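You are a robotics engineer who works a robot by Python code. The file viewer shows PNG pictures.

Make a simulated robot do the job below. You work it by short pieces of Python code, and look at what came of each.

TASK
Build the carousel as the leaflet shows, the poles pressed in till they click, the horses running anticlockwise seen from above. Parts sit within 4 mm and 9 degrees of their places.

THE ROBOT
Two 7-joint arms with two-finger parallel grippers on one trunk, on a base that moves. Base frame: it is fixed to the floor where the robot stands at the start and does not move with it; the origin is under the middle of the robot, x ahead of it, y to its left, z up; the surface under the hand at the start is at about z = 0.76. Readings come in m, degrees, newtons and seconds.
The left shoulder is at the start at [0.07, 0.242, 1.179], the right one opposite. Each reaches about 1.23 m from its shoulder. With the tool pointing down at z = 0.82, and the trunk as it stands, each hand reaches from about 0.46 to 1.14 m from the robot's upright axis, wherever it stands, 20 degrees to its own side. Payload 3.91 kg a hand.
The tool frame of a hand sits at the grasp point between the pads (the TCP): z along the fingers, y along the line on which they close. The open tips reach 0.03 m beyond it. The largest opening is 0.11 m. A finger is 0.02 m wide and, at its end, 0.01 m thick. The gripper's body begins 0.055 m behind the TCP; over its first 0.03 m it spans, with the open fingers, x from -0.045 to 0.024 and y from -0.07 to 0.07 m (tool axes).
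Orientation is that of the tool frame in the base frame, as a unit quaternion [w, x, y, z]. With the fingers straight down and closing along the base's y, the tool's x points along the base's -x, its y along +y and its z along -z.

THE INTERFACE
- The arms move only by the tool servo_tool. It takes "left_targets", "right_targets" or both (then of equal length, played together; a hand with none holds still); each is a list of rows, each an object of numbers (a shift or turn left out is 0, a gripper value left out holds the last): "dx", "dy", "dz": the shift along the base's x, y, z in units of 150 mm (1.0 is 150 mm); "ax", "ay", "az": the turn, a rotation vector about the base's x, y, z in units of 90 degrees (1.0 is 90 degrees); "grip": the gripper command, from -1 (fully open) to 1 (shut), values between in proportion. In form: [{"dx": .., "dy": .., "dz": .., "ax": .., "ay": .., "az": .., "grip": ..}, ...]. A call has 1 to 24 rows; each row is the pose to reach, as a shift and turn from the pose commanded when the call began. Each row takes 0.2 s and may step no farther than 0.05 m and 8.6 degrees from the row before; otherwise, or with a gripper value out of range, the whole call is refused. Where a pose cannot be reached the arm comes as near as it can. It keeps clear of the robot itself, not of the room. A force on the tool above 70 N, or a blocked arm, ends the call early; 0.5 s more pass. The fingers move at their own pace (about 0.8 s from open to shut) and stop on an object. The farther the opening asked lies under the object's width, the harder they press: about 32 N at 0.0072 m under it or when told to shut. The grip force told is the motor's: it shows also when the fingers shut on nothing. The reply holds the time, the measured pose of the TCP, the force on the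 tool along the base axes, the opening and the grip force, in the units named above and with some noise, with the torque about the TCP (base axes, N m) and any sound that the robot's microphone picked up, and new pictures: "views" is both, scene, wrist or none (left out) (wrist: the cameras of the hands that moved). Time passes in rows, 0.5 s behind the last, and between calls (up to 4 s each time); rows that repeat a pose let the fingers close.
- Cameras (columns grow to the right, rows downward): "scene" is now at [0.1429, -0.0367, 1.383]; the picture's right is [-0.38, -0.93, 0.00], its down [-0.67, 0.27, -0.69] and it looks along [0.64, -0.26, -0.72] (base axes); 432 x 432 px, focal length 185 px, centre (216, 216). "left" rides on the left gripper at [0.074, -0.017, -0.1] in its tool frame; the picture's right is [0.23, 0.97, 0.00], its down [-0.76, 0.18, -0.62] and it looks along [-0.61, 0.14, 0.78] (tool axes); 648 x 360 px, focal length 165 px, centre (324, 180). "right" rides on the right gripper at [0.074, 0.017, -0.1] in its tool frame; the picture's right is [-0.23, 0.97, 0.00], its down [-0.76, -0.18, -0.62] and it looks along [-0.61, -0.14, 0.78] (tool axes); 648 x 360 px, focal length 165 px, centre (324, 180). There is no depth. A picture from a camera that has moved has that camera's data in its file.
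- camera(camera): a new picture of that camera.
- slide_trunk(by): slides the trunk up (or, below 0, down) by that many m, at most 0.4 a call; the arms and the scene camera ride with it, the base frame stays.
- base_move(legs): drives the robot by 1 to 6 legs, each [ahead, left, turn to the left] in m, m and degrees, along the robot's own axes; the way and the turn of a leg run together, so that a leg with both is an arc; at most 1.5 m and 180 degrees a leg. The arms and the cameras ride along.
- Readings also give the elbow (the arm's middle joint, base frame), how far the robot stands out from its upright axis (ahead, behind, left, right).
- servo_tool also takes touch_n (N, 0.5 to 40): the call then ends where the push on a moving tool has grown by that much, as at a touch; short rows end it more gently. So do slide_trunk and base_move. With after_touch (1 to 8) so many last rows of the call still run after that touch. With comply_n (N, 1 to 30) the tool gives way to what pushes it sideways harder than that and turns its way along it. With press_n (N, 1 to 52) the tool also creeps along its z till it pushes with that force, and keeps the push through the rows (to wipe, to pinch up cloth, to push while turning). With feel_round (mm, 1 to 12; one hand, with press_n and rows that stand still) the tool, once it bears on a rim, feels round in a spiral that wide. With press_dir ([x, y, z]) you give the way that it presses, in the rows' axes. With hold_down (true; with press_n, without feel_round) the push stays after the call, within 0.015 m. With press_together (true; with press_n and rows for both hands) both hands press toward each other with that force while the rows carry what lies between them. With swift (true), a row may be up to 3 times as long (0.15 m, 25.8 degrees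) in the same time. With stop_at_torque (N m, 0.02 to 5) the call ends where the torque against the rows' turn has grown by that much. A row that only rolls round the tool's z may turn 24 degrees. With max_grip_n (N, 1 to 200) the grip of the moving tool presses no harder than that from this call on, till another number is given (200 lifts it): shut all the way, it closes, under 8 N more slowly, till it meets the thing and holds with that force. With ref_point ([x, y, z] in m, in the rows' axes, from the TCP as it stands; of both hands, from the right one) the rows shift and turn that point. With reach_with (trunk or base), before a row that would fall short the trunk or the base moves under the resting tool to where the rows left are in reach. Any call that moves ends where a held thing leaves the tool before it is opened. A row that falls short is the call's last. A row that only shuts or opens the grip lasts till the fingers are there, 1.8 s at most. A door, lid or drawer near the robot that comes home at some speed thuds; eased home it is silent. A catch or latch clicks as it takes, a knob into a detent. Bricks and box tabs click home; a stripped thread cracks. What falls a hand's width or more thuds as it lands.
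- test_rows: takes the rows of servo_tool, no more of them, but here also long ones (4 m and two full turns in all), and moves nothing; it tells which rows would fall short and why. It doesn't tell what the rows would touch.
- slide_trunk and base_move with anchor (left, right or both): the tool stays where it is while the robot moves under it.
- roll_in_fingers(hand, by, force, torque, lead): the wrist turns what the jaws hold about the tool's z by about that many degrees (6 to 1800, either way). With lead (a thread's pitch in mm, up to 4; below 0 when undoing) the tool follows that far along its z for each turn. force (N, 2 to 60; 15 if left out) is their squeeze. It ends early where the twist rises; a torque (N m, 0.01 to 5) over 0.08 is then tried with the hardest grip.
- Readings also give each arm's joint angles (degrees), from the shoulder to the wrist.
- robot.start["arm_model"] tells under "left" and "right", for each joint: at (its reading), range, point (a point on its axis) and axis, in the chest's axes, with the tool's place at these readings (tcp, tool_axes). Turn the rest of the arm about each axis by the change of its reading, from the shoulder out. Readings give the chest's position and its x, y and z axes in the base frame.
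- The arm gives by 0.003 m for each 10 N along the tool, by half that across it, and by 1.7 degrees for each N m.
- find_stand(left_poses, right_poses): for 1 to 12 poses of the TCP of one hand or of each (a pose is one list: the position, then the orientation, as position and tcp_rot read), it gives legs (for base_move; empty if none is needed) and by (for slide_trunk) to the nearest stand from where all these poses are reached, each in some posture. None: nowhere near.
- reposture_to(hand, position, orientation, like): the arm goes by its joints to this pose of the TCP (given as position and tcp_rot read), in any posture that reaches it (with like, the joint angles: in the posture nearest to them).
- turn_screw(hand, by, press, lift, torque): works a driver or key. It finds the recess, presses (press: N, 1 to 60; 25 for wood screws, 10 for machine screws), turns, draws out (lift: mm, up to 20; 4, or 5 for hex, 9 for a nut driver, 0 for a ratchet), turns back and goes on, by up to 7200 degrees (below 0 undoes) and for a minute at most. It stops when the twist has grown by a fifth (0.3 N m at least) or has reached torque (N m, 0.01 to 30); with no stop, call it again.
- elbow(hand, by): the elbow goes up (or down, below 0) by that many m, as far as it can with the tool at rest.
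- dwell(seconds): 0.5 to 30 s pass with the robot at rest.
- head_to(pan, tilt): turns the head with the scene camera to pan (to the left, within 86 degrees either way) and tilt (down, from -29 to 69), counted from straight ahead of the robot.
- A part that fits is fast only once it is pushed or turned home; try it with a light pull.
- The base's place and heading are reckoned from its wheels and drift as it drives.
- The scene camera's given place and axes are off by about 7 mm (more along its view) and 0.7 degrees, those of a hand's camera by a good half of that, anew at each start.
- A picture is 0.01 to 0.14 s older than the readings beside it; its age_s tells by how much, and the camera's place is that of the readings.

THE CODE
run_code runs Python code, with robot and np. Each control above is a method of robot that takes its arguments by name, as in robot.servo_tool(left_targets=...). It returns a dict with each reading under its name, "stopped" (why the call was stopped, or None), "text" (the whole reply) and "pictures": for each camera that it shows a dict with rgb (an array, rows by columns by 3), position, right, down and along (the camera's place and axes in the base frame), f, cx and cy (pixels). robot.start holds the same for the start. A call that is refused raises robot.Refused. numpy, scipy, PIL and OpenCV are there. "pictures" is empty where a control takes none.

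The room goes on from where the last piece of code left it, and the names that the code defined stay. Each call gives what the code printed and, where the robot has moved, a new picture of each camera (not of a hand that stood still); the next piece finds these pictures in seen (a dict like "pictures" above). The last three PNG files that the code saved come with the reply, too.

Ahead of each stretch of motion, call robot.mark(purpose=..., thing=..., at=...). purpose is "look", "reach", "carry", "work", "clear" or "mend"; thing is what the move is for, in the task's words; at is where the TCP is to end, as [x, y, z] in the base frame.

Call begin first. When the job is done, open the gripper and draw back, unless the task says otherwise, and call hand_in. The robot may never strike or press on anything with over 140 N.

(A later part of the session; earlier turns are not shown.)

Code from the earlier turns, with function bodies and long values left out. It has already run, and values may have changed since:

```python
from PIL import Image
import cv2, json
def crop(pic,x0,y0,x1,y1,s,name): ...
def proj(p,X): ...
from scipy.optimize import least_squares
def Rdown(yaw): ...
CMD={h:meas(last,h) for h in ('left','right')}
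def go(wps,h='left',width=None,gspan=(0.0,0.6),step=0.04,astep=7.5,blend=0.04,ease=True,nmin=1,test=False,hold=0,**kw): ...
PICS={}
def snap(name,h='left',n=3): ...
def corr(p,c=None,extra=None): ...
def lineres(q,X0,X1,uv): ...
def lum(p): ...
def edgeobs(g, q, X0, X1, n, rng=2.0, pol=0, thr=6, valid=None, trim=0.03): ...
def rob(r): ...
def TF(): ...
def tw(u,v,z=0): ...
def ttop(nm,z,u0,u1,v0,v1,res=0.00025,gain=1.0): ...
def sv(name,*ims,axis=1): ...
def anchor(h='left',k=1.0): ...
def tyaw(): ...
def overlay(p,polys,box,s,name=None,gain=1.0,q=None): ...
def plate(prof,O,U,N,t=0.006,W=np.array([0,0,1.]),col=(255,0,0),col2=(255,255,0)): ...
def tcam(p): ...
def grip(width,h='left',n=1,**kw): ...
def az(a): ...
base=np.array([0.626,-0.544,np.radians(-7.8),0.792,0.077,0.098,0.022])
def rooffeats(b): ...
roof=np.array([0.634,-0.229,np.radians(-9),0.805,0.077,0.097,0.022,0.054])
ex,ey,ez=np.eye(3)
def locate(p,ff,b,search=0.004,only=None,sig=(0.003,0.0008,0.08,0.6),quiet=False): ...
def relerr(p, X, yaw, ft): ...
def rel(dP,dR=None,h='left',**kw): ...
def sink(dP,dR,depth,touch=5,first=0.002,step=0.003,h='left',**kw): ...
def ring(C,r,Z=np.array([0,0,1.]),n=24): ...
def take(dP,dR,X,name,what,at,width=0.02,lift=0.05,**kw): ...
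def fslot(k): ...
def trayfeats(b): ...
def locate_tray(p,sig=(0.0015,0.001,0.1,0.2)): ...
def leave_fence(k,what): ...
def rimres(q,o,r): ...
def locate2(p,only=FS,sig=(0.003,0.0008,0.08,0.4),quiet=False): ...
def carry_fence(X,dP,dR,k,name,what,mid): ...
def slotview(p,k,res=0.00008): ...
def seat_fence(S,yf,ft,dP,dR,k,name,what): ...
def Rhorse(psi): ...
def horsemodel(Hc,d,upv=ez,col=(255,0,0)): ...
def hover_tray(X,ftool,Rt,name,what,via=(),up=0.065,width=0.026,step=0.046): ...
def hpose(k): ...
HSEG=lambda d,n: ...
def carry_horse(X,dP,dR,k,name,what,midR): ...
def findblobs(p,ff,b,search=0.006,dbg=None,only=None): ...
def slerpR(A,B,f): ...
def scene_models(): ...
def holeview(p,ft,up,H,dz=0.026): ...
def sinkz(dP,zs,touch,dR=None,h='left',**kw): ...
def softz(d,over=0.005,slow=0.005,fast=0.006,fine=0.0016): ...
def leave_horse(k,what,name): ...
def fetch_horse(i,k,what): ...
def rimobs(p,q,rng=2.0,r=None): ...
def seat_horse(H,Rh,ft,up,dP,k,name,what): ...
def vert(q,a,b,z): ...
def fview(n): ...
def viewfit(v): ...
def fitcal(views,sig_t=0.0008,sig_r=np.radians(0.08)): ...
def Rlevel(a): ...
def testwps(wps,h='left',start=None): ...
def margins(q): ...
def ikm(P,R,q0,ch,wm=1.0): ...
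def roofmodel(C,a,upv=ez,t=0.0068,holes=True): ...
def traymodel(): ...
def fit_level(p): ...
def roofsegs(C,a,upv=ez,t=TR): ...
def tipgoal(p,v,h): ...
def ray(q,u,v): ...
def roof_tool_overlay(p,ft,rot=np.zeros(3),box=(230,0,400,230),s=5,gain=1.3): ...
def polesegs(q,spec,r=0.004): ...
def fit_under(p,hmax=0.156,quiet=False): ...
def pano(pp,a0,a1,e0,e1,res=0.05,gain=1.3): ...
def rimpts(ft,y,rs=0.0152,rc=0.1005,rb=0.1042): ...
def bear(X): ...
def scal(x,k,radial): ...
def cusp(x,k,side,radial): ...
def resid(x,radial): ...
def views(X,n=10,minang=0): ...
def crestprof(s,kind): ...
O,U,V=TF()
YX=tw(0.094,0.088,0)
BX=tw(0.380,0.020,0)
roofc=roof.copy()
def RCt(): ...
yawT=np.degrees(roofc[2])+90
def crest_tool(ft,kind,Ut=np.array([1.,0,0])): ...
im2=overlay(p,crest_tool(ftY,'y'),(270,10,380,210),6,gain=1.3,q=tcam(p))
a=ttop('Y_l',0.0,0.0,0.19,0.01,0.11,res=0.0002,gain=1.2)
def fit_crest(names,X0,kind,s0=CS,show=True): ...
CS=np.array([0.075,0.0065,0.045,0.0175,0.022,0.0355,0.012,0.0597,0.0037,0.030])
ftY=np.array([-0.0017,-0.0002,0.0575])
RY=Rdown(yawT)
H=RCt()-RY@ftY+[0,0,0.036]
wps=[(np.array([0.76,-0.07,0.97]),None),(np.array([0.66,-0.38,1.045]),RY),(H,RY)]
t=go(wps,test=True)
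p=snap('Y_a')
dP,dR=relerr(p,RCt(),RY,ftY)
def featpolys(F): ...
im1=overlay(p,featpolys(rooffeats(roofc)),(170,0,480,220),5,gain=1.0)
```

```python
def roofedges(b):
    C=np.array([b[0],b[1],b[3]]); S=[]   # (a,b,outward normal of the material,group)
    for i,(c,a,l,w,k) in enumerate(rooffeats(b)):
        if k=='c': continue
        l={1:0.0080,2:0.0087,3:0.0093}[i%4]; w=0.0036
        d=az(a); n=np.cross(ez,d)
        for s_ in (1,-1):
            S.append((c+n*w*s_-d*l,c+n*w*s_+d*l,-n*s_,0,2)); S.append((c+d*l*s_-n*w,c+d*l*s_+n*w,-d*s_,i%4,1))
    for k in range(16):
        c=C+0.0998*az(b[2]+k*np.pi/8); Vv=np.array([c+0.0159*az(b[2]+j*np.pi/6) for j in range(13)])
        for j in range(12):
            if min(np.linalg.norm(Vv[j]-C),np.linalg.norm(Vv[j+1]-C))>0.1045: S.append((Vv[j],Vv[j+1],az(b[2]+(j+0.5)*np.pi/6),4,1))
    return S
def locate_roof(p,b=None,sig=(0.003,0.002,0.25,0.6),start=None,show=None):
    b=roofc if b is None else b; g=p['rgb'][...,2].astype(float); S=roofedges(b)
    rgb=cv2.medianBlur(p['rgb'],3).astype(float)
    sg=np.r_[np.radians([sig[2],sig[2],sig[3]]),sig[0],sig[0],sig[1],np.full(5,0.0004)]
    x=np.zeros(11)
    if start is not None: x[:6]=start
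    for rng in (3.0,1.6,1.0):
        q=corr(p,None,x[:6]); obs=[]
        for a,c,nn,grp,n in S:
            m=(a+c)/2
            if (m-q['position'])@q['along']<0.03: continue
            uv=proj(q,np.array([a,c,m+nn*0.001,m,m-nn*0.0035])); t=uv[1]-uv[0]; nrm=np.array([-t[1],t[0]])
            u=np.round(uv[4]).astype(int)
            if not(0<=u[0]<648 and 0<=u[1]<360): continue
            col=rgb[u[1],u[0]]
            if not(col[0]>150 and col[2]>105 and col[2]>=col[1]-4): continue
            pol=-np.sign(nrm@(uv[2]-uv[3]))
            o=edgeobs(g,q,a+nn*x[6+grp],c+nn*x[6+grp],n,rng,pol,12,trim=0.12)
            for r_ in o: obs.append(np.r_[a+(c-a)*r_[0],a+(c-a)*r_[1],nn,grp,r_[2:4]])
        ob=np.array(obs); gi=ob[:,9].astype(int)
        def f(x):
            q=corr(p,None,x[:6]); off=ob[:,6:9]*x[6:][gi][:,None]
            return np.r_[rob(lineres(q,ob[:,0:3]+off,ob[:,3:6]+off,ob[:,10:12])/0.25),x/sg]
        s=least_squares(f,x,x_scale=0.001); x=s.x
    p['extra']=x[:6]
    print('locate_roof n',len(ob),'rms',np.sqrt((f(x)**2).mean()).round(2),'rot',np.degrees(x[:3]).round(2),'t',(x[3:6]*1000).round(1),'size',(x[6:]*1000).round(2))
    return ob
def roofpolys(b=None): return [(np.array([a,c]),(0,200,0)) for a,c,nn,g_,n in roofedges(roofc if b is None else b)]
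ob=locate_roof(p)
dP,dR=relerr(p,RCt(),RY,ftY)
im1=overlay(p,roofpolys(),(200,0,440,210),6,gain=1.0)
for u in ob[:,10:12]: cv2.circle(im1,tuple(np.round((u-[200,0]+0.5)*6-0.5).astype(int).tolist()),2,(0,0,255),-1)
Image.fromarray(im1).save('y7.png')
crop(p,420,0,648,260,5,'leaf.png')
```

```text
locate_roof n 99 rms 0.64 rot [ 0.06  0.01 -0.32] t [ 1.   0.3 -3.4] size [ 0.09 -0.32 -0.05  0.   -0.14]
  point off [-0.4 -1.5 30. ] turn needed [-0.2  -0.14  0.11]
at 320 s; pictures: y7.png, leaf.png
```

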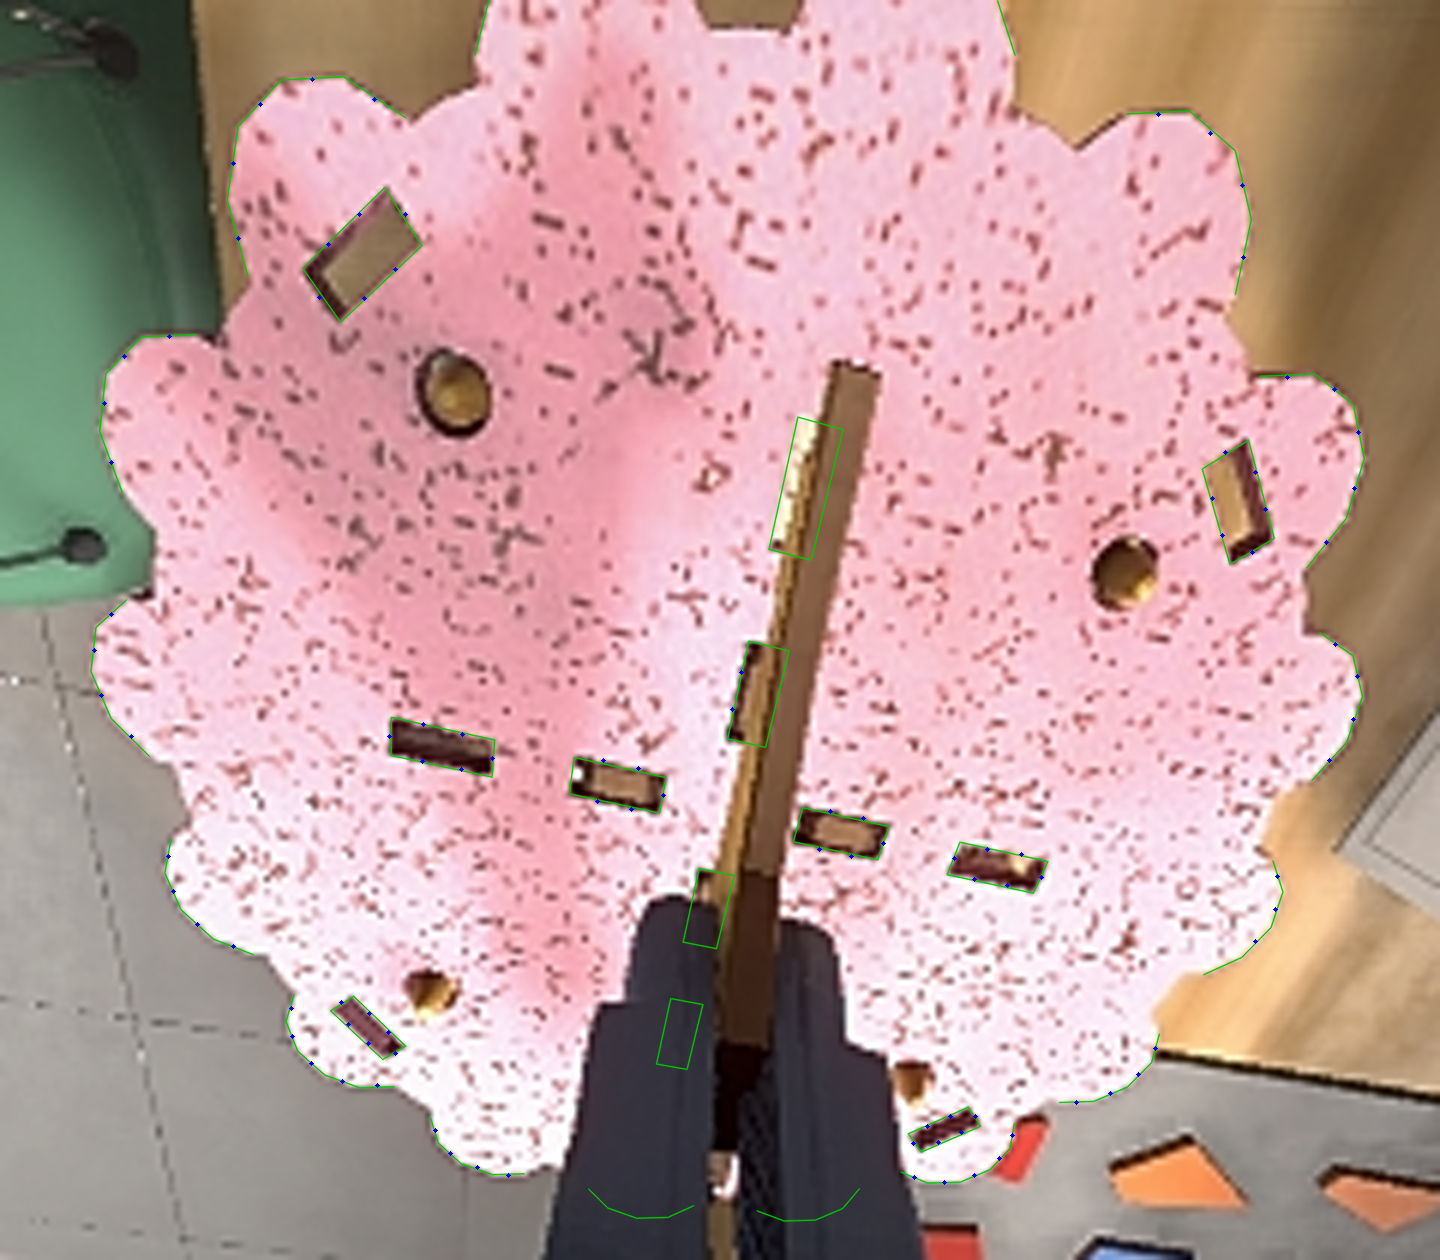

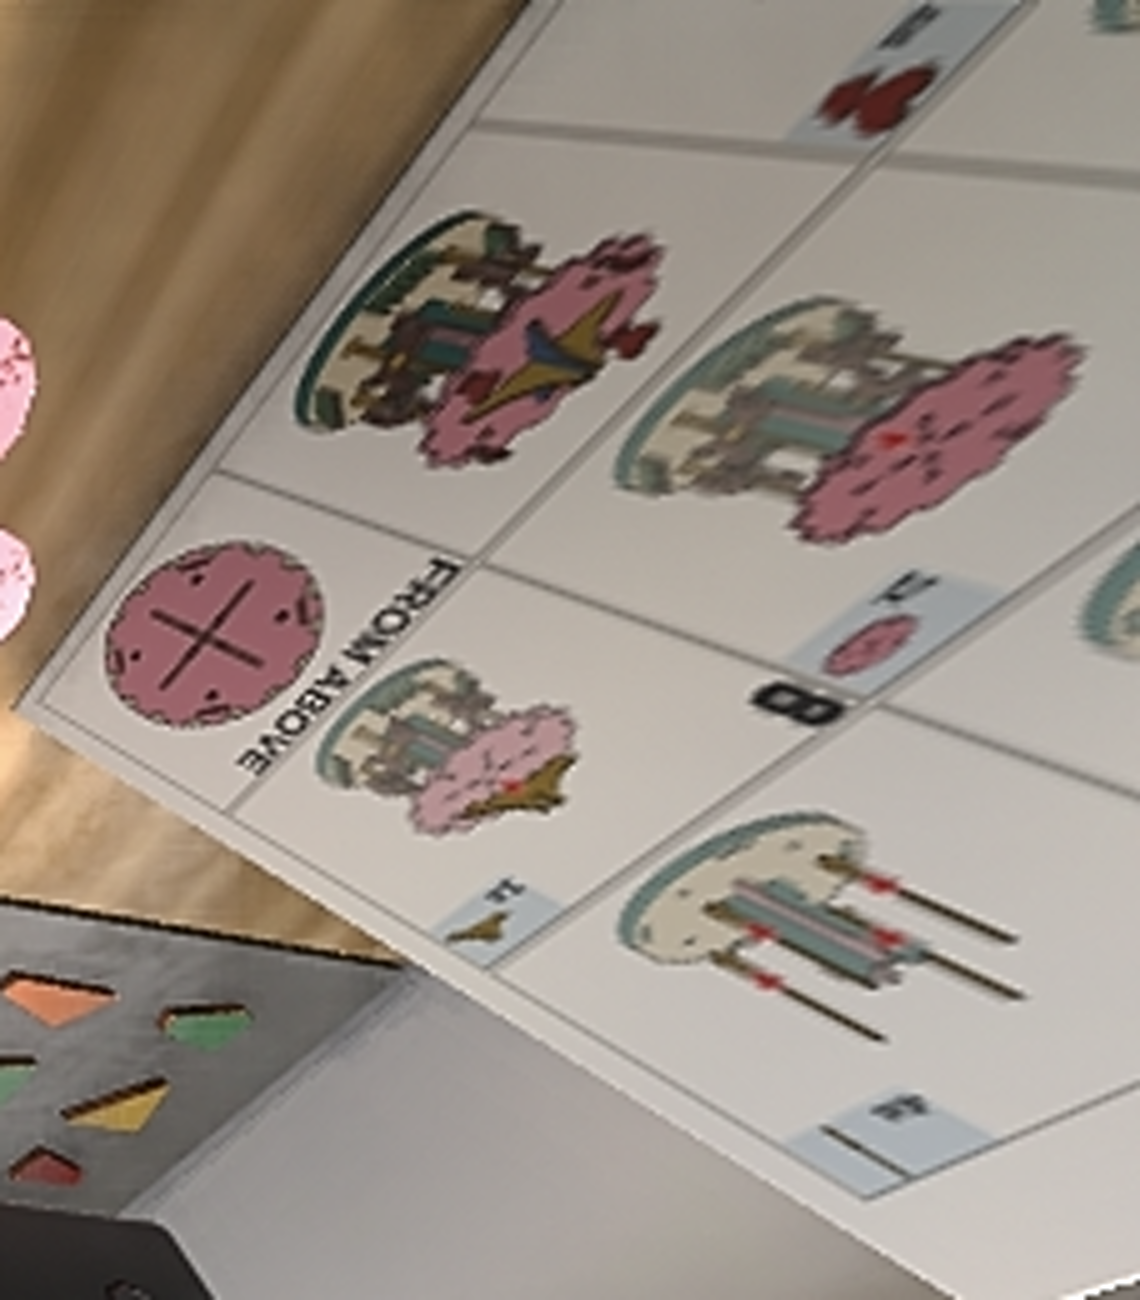

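```python
rel(dP+[0,0,0.016],dR,step=0.008)
roofc[3]+=0.003; roofc[2]+=np.radians(0.3); RY=Rdown(np.degrees(roofc[2])+90)
p=snap('Y_b'); locate_roof(p)
dP,dR=relerr(p,RCt(),RY,ftY)
im1=overlay(p,roofpolys(),(270,20,380,200),7,gain=1.0); im2=overlay(p,crest_tool(ftY,'y'),(270,20,380,200),7,q=tcam(p))
sv('y8.png',im1,im2)
```

```text
t321.4 l P[ 0.6241 -0.541   1.0124] err[ 0.1 -0.6 -2.3] ang[ 0.21  0.31 -0.01] F[-0.5, -0.7, 0.3] M[-0.02, -0.02, 0.0] w0.0057 g32.3 q[ 89  26 -98 112  85 -82 -11]  
locate_roof n 98 rms 0.64 rot [0.07 0.04 0.12] t [ 0.5  0.3 -0.7] size [ 0.09 -0.35 -0.14  0.04 -0.14]
  point off [ 1.   1.8 16.5] turn needed [-0.2 -0.2  0. ]
at 321 s; pictures: scene, left, y8.png
```

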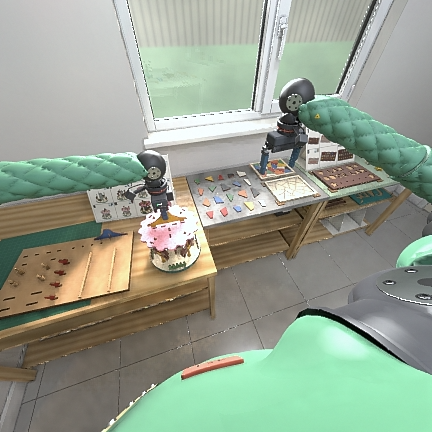

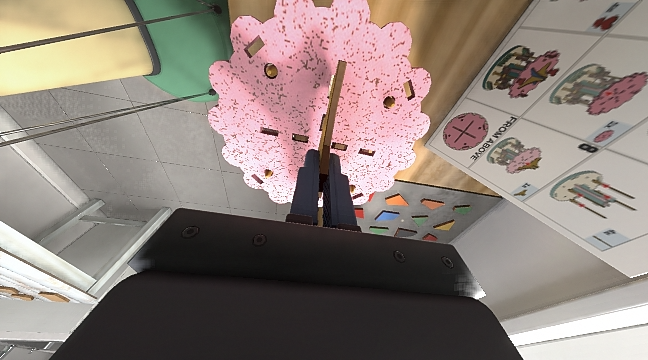

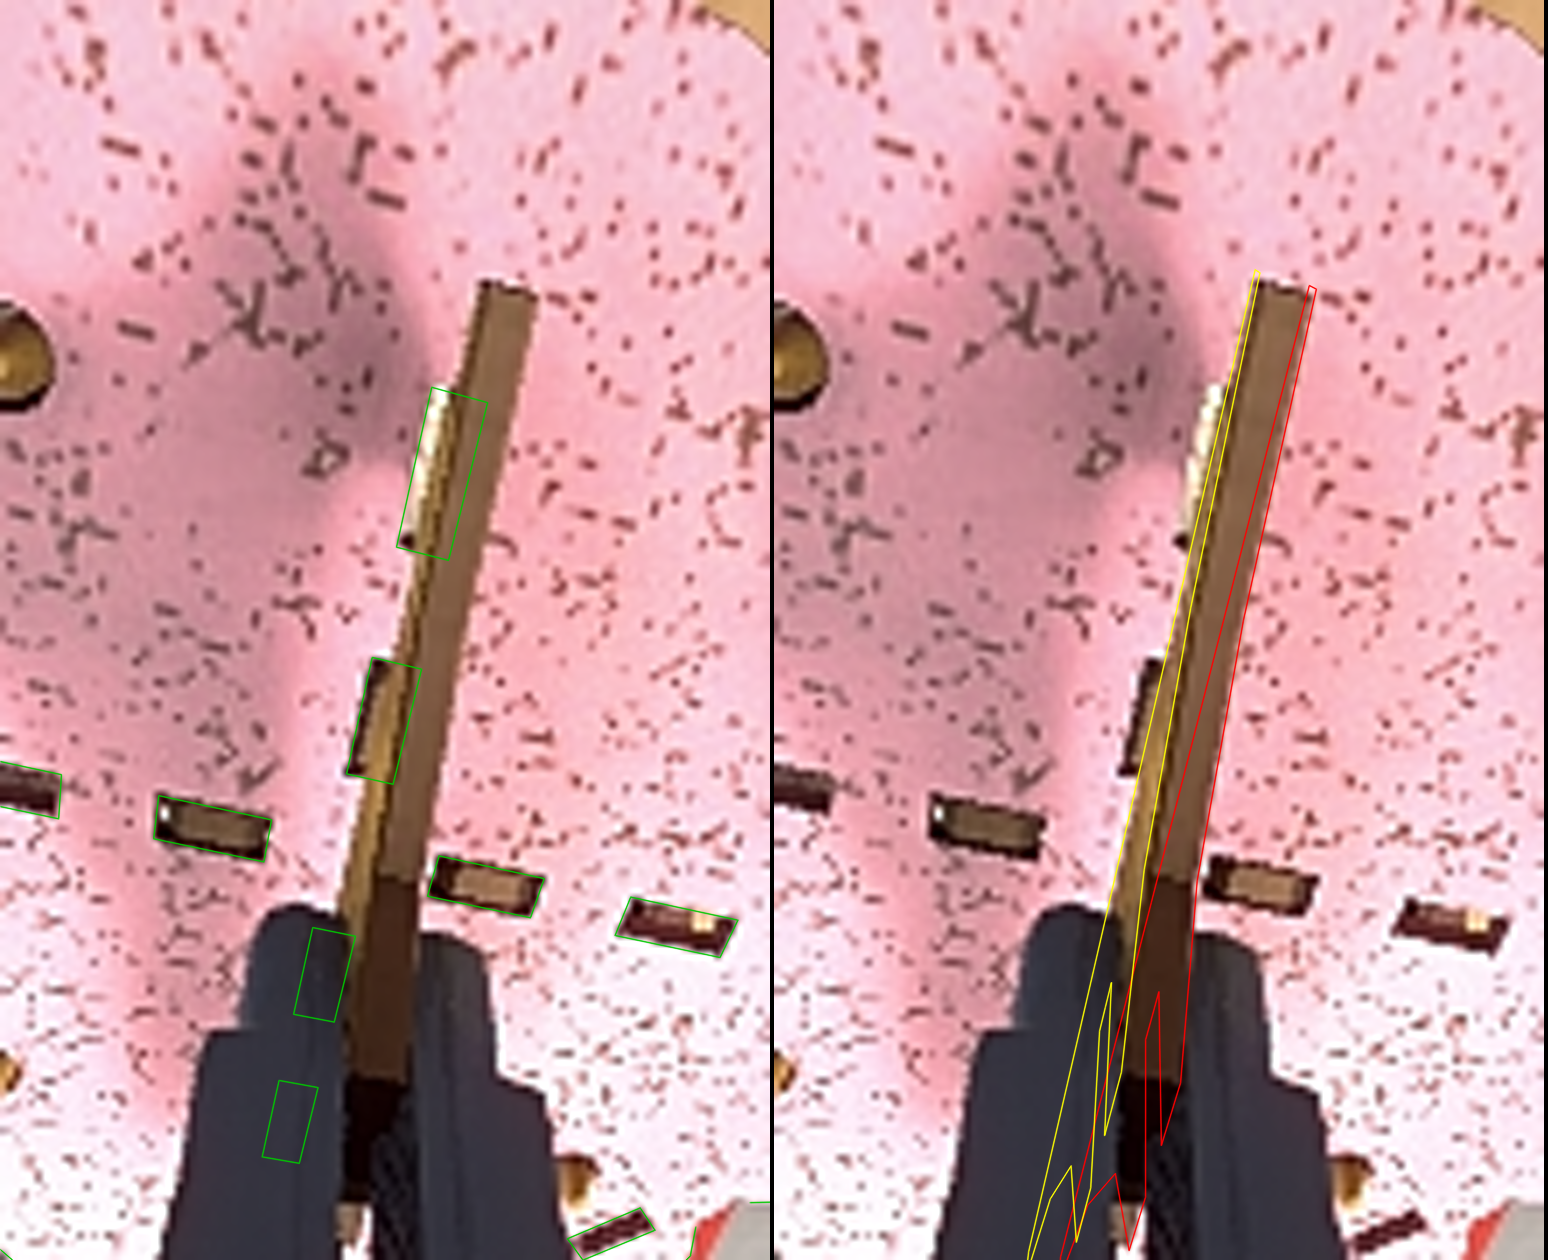

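```python
ftY[1]=-0.0003
dP,dR=relerr(p,RCt(),RY,ftY)
sink(dP,dR,-dP[2]+0.003,touch=6,first=0.001,step=0.003)
p=snap('Y_c'); locate_roof(p)
dP,dR=relerr(p,RCt(),RY,ftY)
im1=overlay(p,roofpolys(),(270,20,380,200),7,gain=1.0)
pr=snap('Y_cr','right'); im2=cv2.resize(pr['rgb'][0:150,500:648],None,fx=6,fy=6,interpolation=cv2.INTER_CUBIC)
sv('y9.png',im1,im2)
```

```text
point off [ 0.9  1.8 16.5] turn needed [-0.2 -0.2  0. ]
t323.3 l P[ 0.6211 -0.5433  1.0045] err[0. 0. 0.] ang[0. 0. 0.] F[0.4, 1.3, 0.5] M[0.07, -0.01, 0.0] w0.0057 g32.4 q[ 88  26 -99 112  84 -81 -10] | STOP: stopped in row 7 (left hand): the force on the tool changed by as much as was asked; the commanded pose now lies on the row's line 
locate_roof n 99 rms 0.65 rot [-0.16  0.19  0.19] t [ 1.8  1.  -1.4] size [ 0.07 -0.39 -0.19 -0.1  -0.17]
  point off [-0.5  0.   7.7] turn needed [ 0.51 -0.12 -0.02]
at 323 s; pictures: scene, left, y9.png
```

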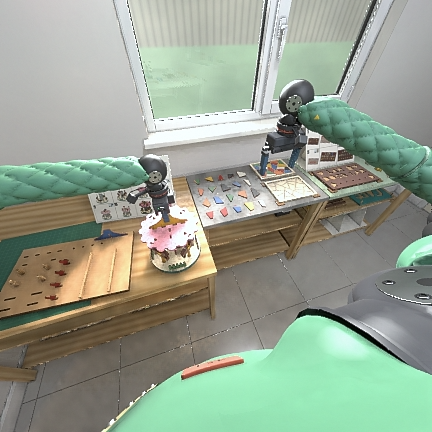

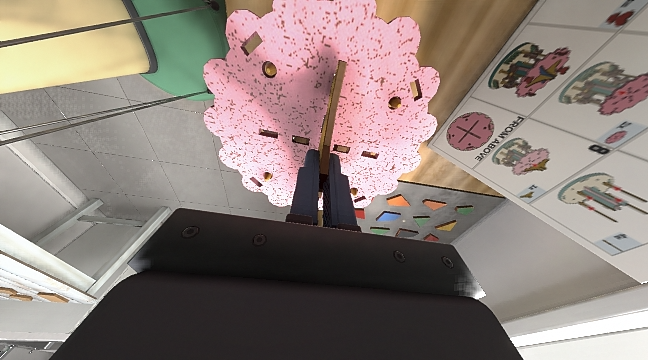

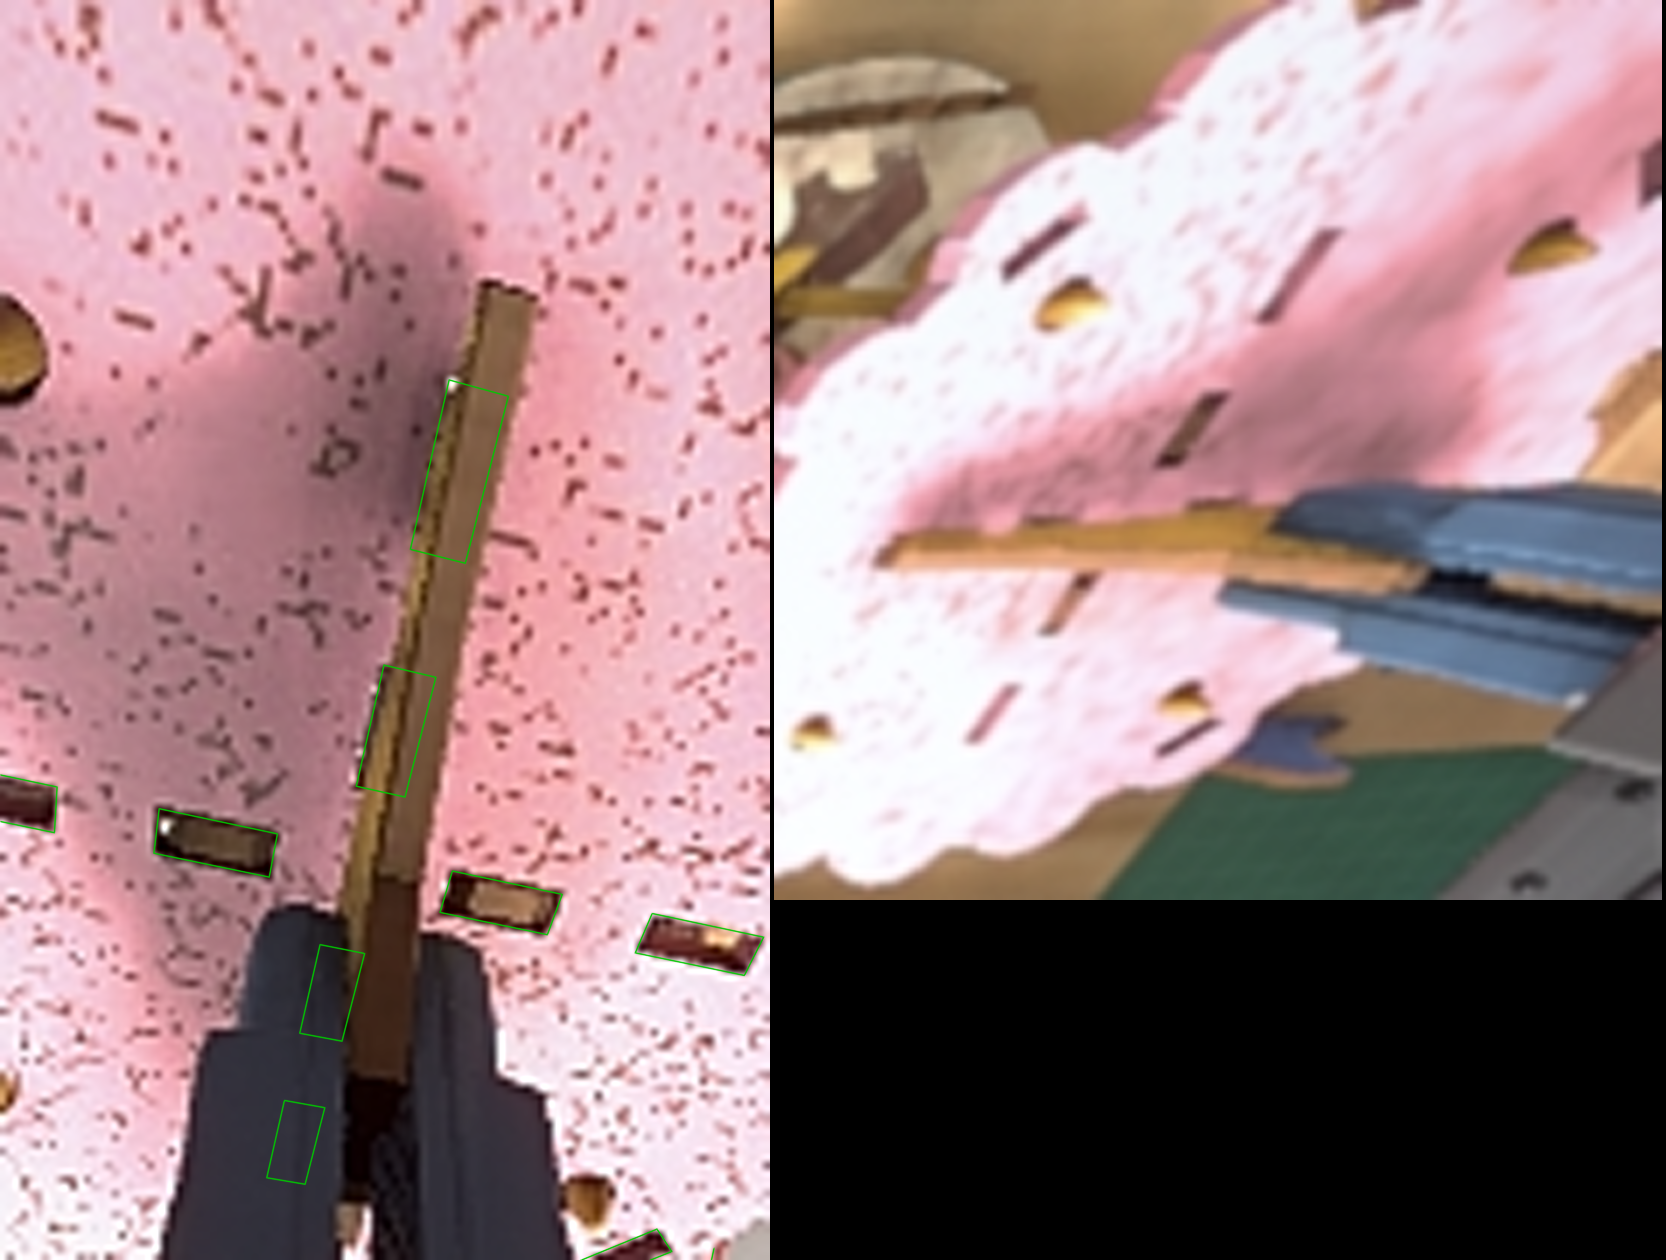

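```python
def tabs_tool(ft,L=0.008,w=0.008):
    out=[]
    for s_ in (1,-1):
        pf=np.array([(s_*0.0547-w,0),(s_*0.0547-w,-L),(s_*0.0547+w,-L),(s_*0.0547+w,0)])
        out+=plate(pf,ft,np.array([1.,0,0]),np.array([0,1.,0]),W=np.array([0,0,-1.]))
    return out
box=(318,55,352,135)
ims=[overlay(p,[],box,14),overlay(p,roofpolys(),box,14),overlay(p,tabs_tool(ftY)+crest_tool(ftY,'y'),box,14,q=tcam(p)),overlay(PICS['Y_b'],[],box,14)]
sv('y10.png',*ims)
```

```text
at 323 s; pictures: y10.png
```

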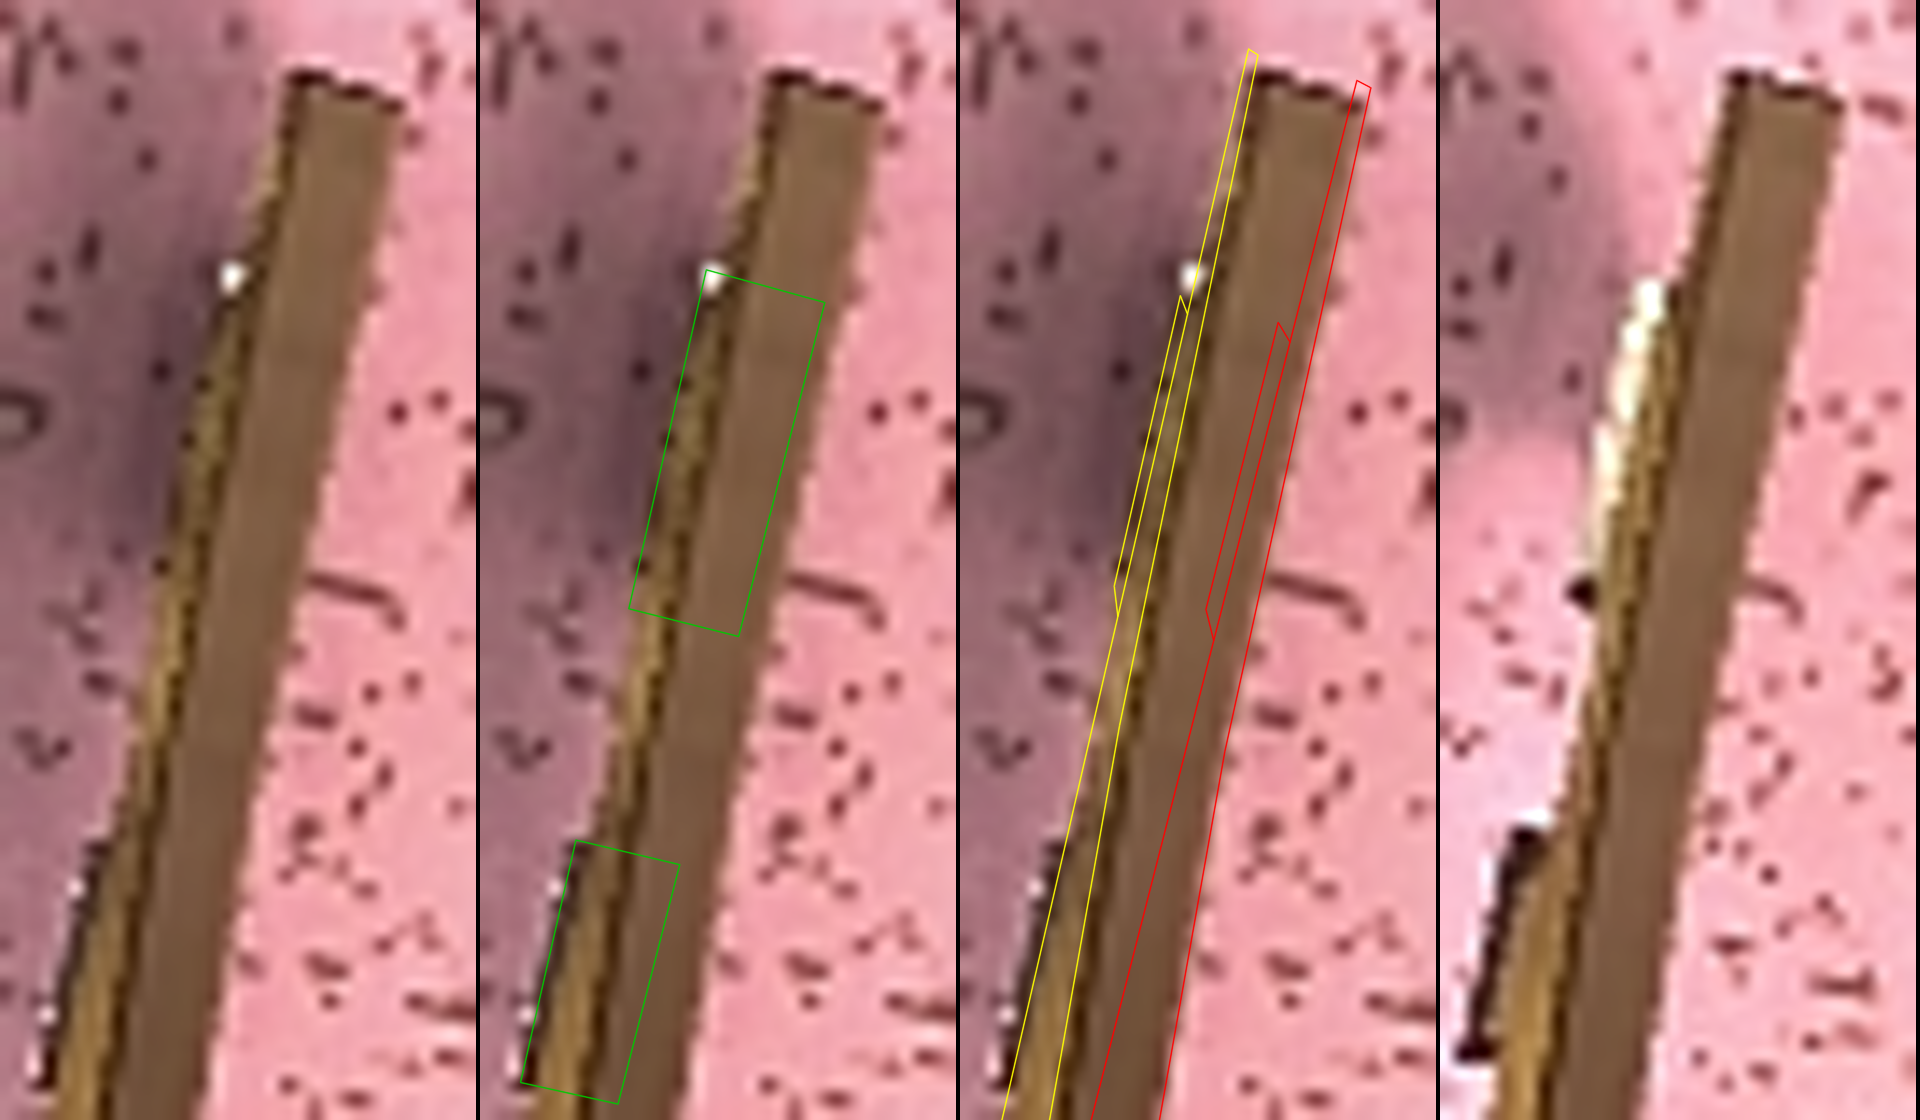

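```python
dP2=dP+np.r_[az(roofc[2])[:2]*0.0003,0]
sink(dP2,dR,-dP[2]+0.004,touch=6,first=-0.0005,step=0.002)
p=snap('Y_d'); locate_roof(p)
dP,dR=relerr(p,RCt(),RY,ftY)
im1=overlay(p,roofpolys(),(270,20,380,200),7,gain=1.0)
pr=snap('Y_dr','right'); im2=cv2.resize(pr['rgb'][0:150,500:648],None,fx=6,fy=6,interpolation=cv2.INTER_CUBIC)
sv('y9.png',im1,im2)
```

```text
t325.4 l P[ 0.6229 -0.5434  0.9979] err[0. 0. 0.] ang[0. 0. 0.] F[0.6, 0.3, 1.4] M[0.13, -0.01, 0.02] w0.0057 g32.2 q[ 88  25 -99 111  84 -82 -10] | STOP: stopped in row 8 (left hand): the force on the tool changed by as much as was asked; the commanded pose now lies on the row's line 
locate_roof n 96 rms 0.66 rot [-0.14 -0.07  0.08] t [-1.6  1.3 -0.3] size [ 0.08 -0.37 -0.09 -0.05 -0.17]
  point off [-0.   0.2  0.3] turn needed [-0.3   0.32  0.03]
at 325 s; pictures: scene, left, y9.png
```

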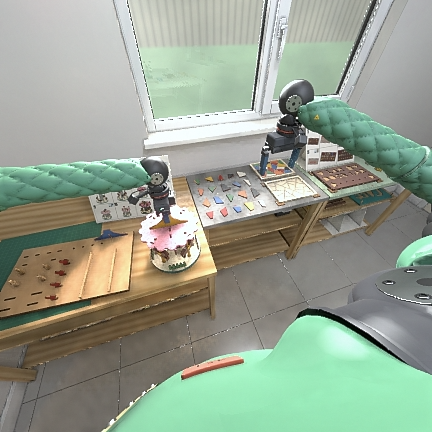

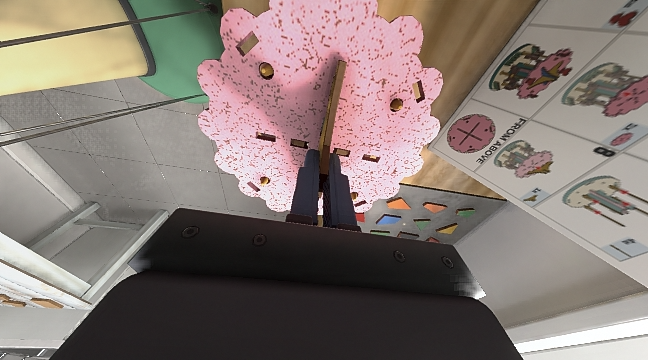

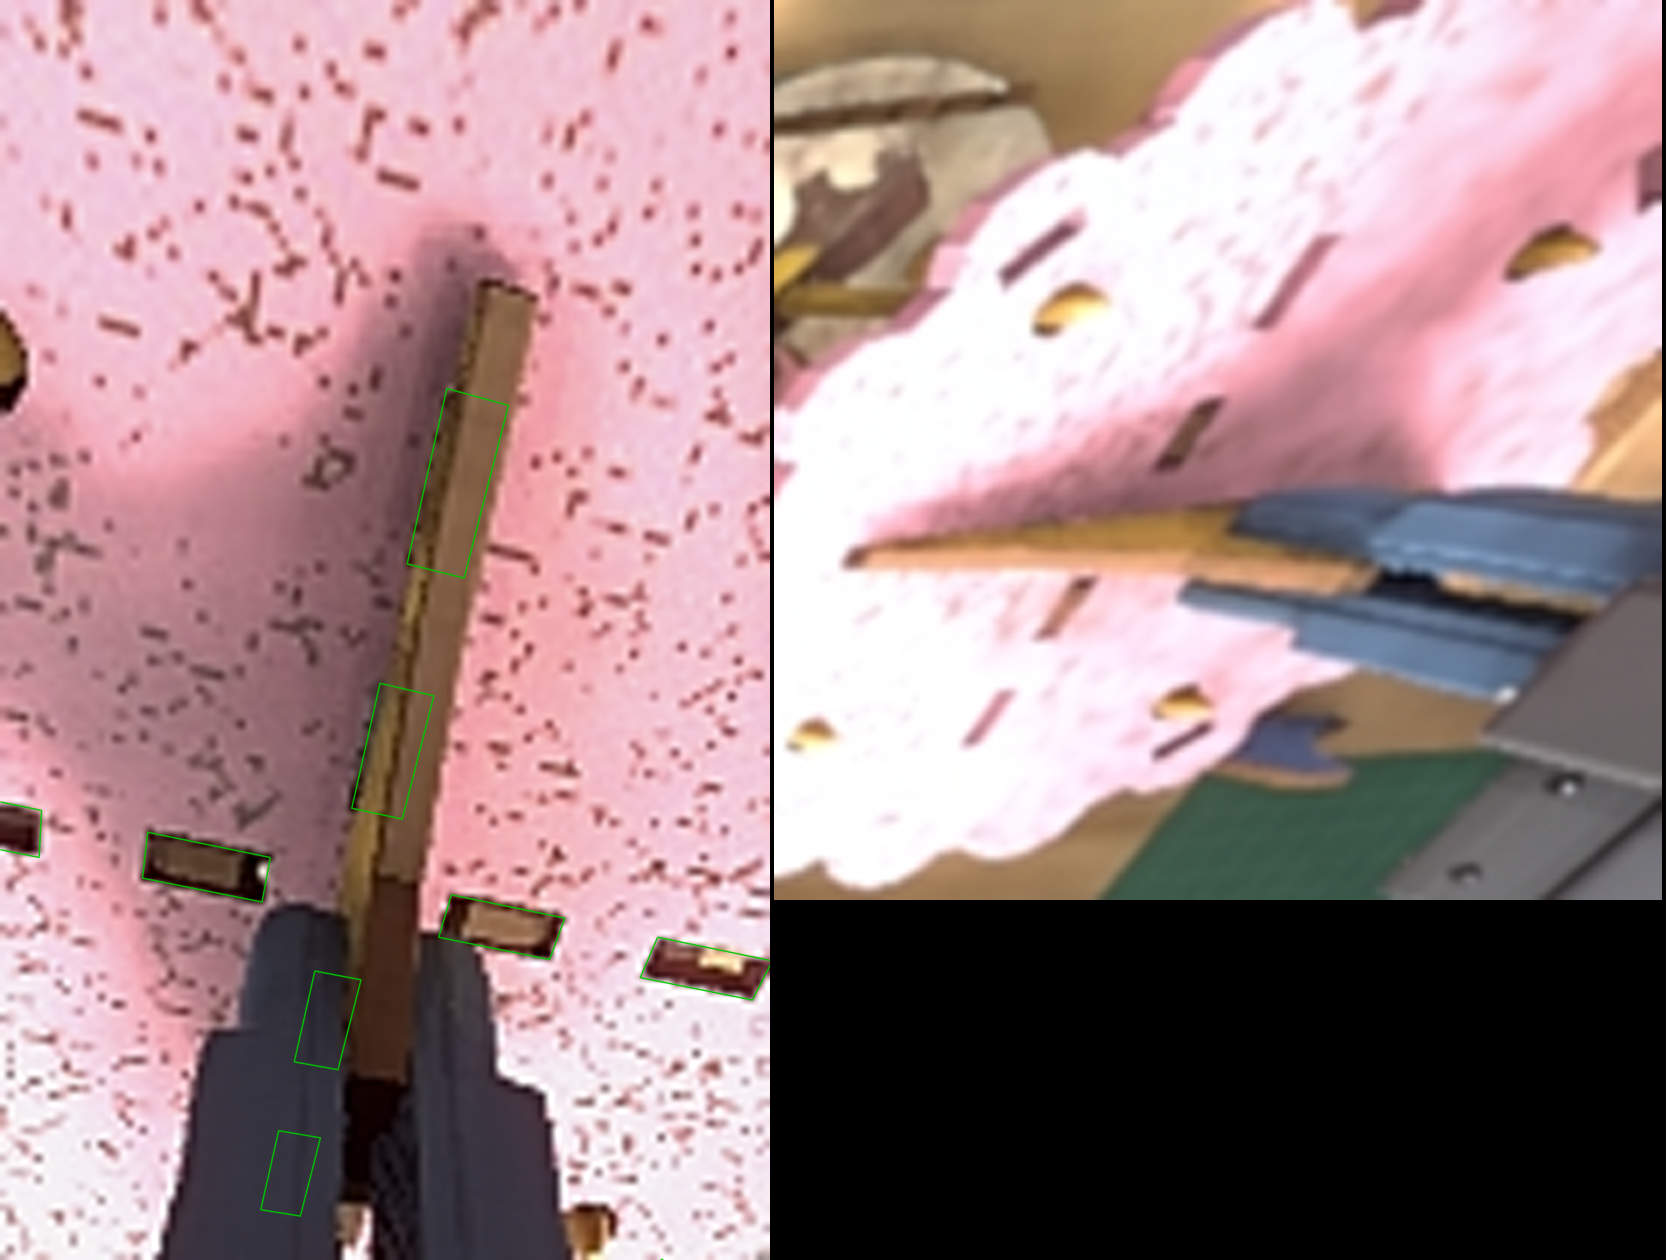

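```python
for names in (['D1'],['D2'],['A1'],['L1'],['P1_g'],['D1','D2','A1','L1','P1_g','P2_g','P1_h']):
    try: xb=fit_crest(names,BX,'b',s0=CS)
    except Exception as e: print(names,e)
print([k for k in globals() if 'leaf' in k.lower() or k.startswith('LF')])
ims=[]
for nm in ('D1','D2','A1','L1'):
    pp=PICS[nm]; m=plate(crestprof(CS,'b'),BX,U,V); uv=proj(corr(pp),np.concatenate([a for a,c in m])); c=uv.mean(0).astype(int)
    x0=max(0,c[0]-50); y0=max(0,c[1]-50); ims.append(overlay(pp,m,(x0,y0,x0+100,y0+100),6,gain=1.2))
Image.fromarray(np.concatenate([np.concatenate(ims[:2],1),np.concatenate(ims[2:],1)],0)).save('b2.png')
Image.fromarray(ttop('L1',-0.018,0.2,0.7,-0.2,0.1,res=0.0005)).save('b3.png')
```

```text
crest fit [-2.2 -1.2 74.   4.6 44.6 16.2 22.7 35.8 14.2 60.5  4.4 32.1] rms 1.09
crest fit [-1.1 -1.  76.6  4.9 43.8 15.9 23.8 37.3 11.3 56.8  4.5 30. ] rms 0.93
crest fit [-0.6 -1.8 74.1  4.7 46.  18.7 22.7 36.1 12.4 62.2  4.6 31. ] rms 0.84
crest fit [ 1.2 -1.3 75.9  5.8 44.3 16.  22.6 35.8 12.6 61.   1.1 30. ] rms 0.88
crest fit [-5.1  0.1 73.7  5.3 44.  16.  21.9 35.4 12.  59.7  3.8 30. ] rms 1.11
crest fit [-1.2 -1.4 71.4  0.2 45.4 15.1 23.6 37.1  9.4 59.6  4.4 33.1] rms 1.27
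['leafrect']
at 325 s; pictures: b2.png, b3.png
```

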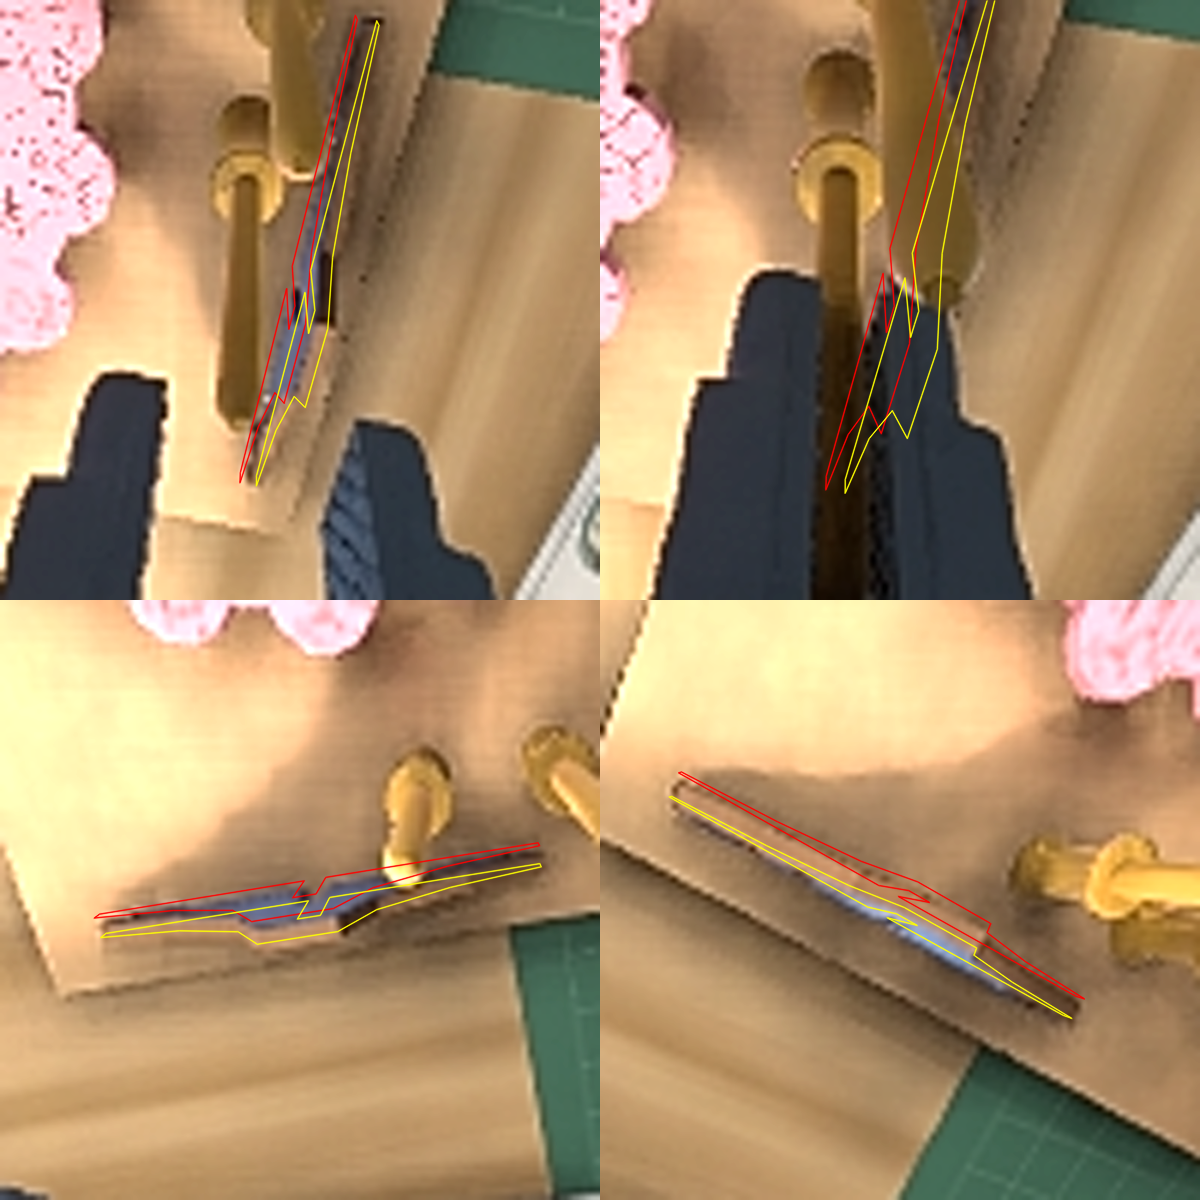

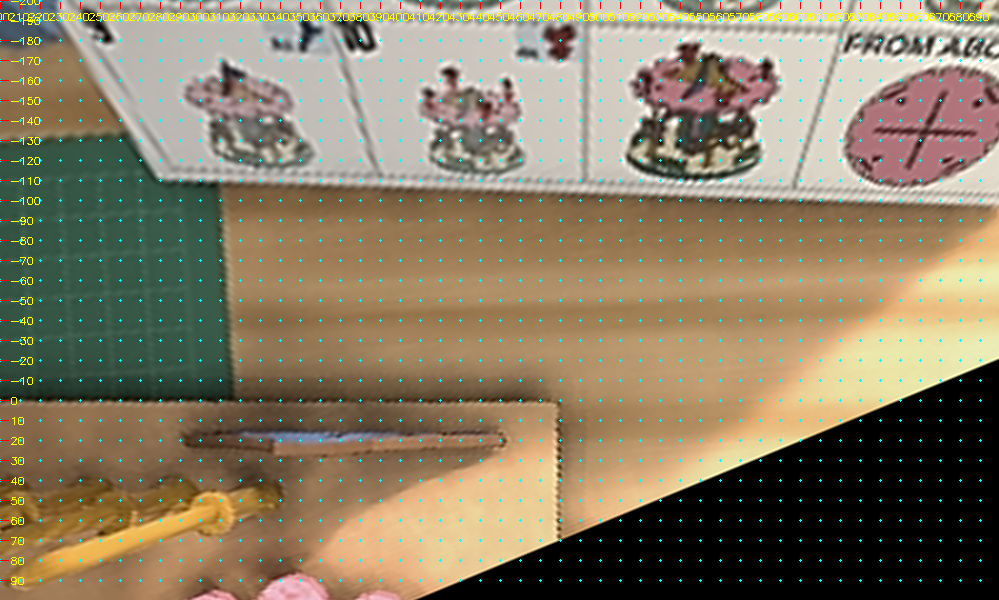

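```python
BX=tw(0.380,0.0186,0); FT_B=np.array([0.019,0,0.044])
P0,R0=CMD['left']
robot.mark(purpose='clear',thing='yellow crest',at=(P0+[0,0,0.055]).round(3).tolist())
grip(0.02)
go([(P0+[0,0,0.055],None)],step=0.03,width=0.026)
p=snap('Y_e'); Image.fromarray(overlay(p,[],(200,0,450,210),5)).save('y11.png')
dP,dR=hover_tray(BX,FT_B,tyaw(),'B_h','blue crest',via=[(np.array([0.75,-0.36,1.03]),Rdown(tyaw()))],up=0.07,width=0.026)
p=PICS['B_h']
Image.fromarray(overlay(p,plate(crestprof(CS,'b'),BX,U,V),(270,20,390,190),7,gain=1.2)).save('b4.png')
```

```text
t326.2 l P[ 0.6225 -0.5435  0.9978] err[-0.4 -0.1 -0.1] ang[0. 0. 0.] F[-0.5, -0.2, 0.5] M[-0.01, 0.04, -0.01] w0.0198 g0.1 q[ 88  25 -99 111  84 -82 -10]  
t327.7 l P[ 0.6229 -0.5441  1.0514] err[ 0.  -0.7 -1.5] ang[-0.02 -0.32 -0.09] F[0.1, -0.3, 0.2] M[0.01, 0.0, -0.01] w0.0260 g0.0 q[ 90  26 -96 112  87 -84 -10]  
t330.2 l P[ 0.7979 -0.2928  0.8932] err[-1.   0.7  1. ] ang[-0.15  0.17  0.01] F[0.1, 0.9, -1.1] M[-0.01, 0.01, 0.01] w0.0260 g0.1 q[  82   40 -101   92   83  -74  -46]  
locate_tray 14 2 0 2 rms 0.79 rot [0.01 0.01 0.24] t [ 1.  -1.1  0.3]
  point off [-0.5  0.9 69.2] turn needed [ 0.   -0.23 -0.2 ]
at 330 s; pictures: scene, left, y11.png, b4.png
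```

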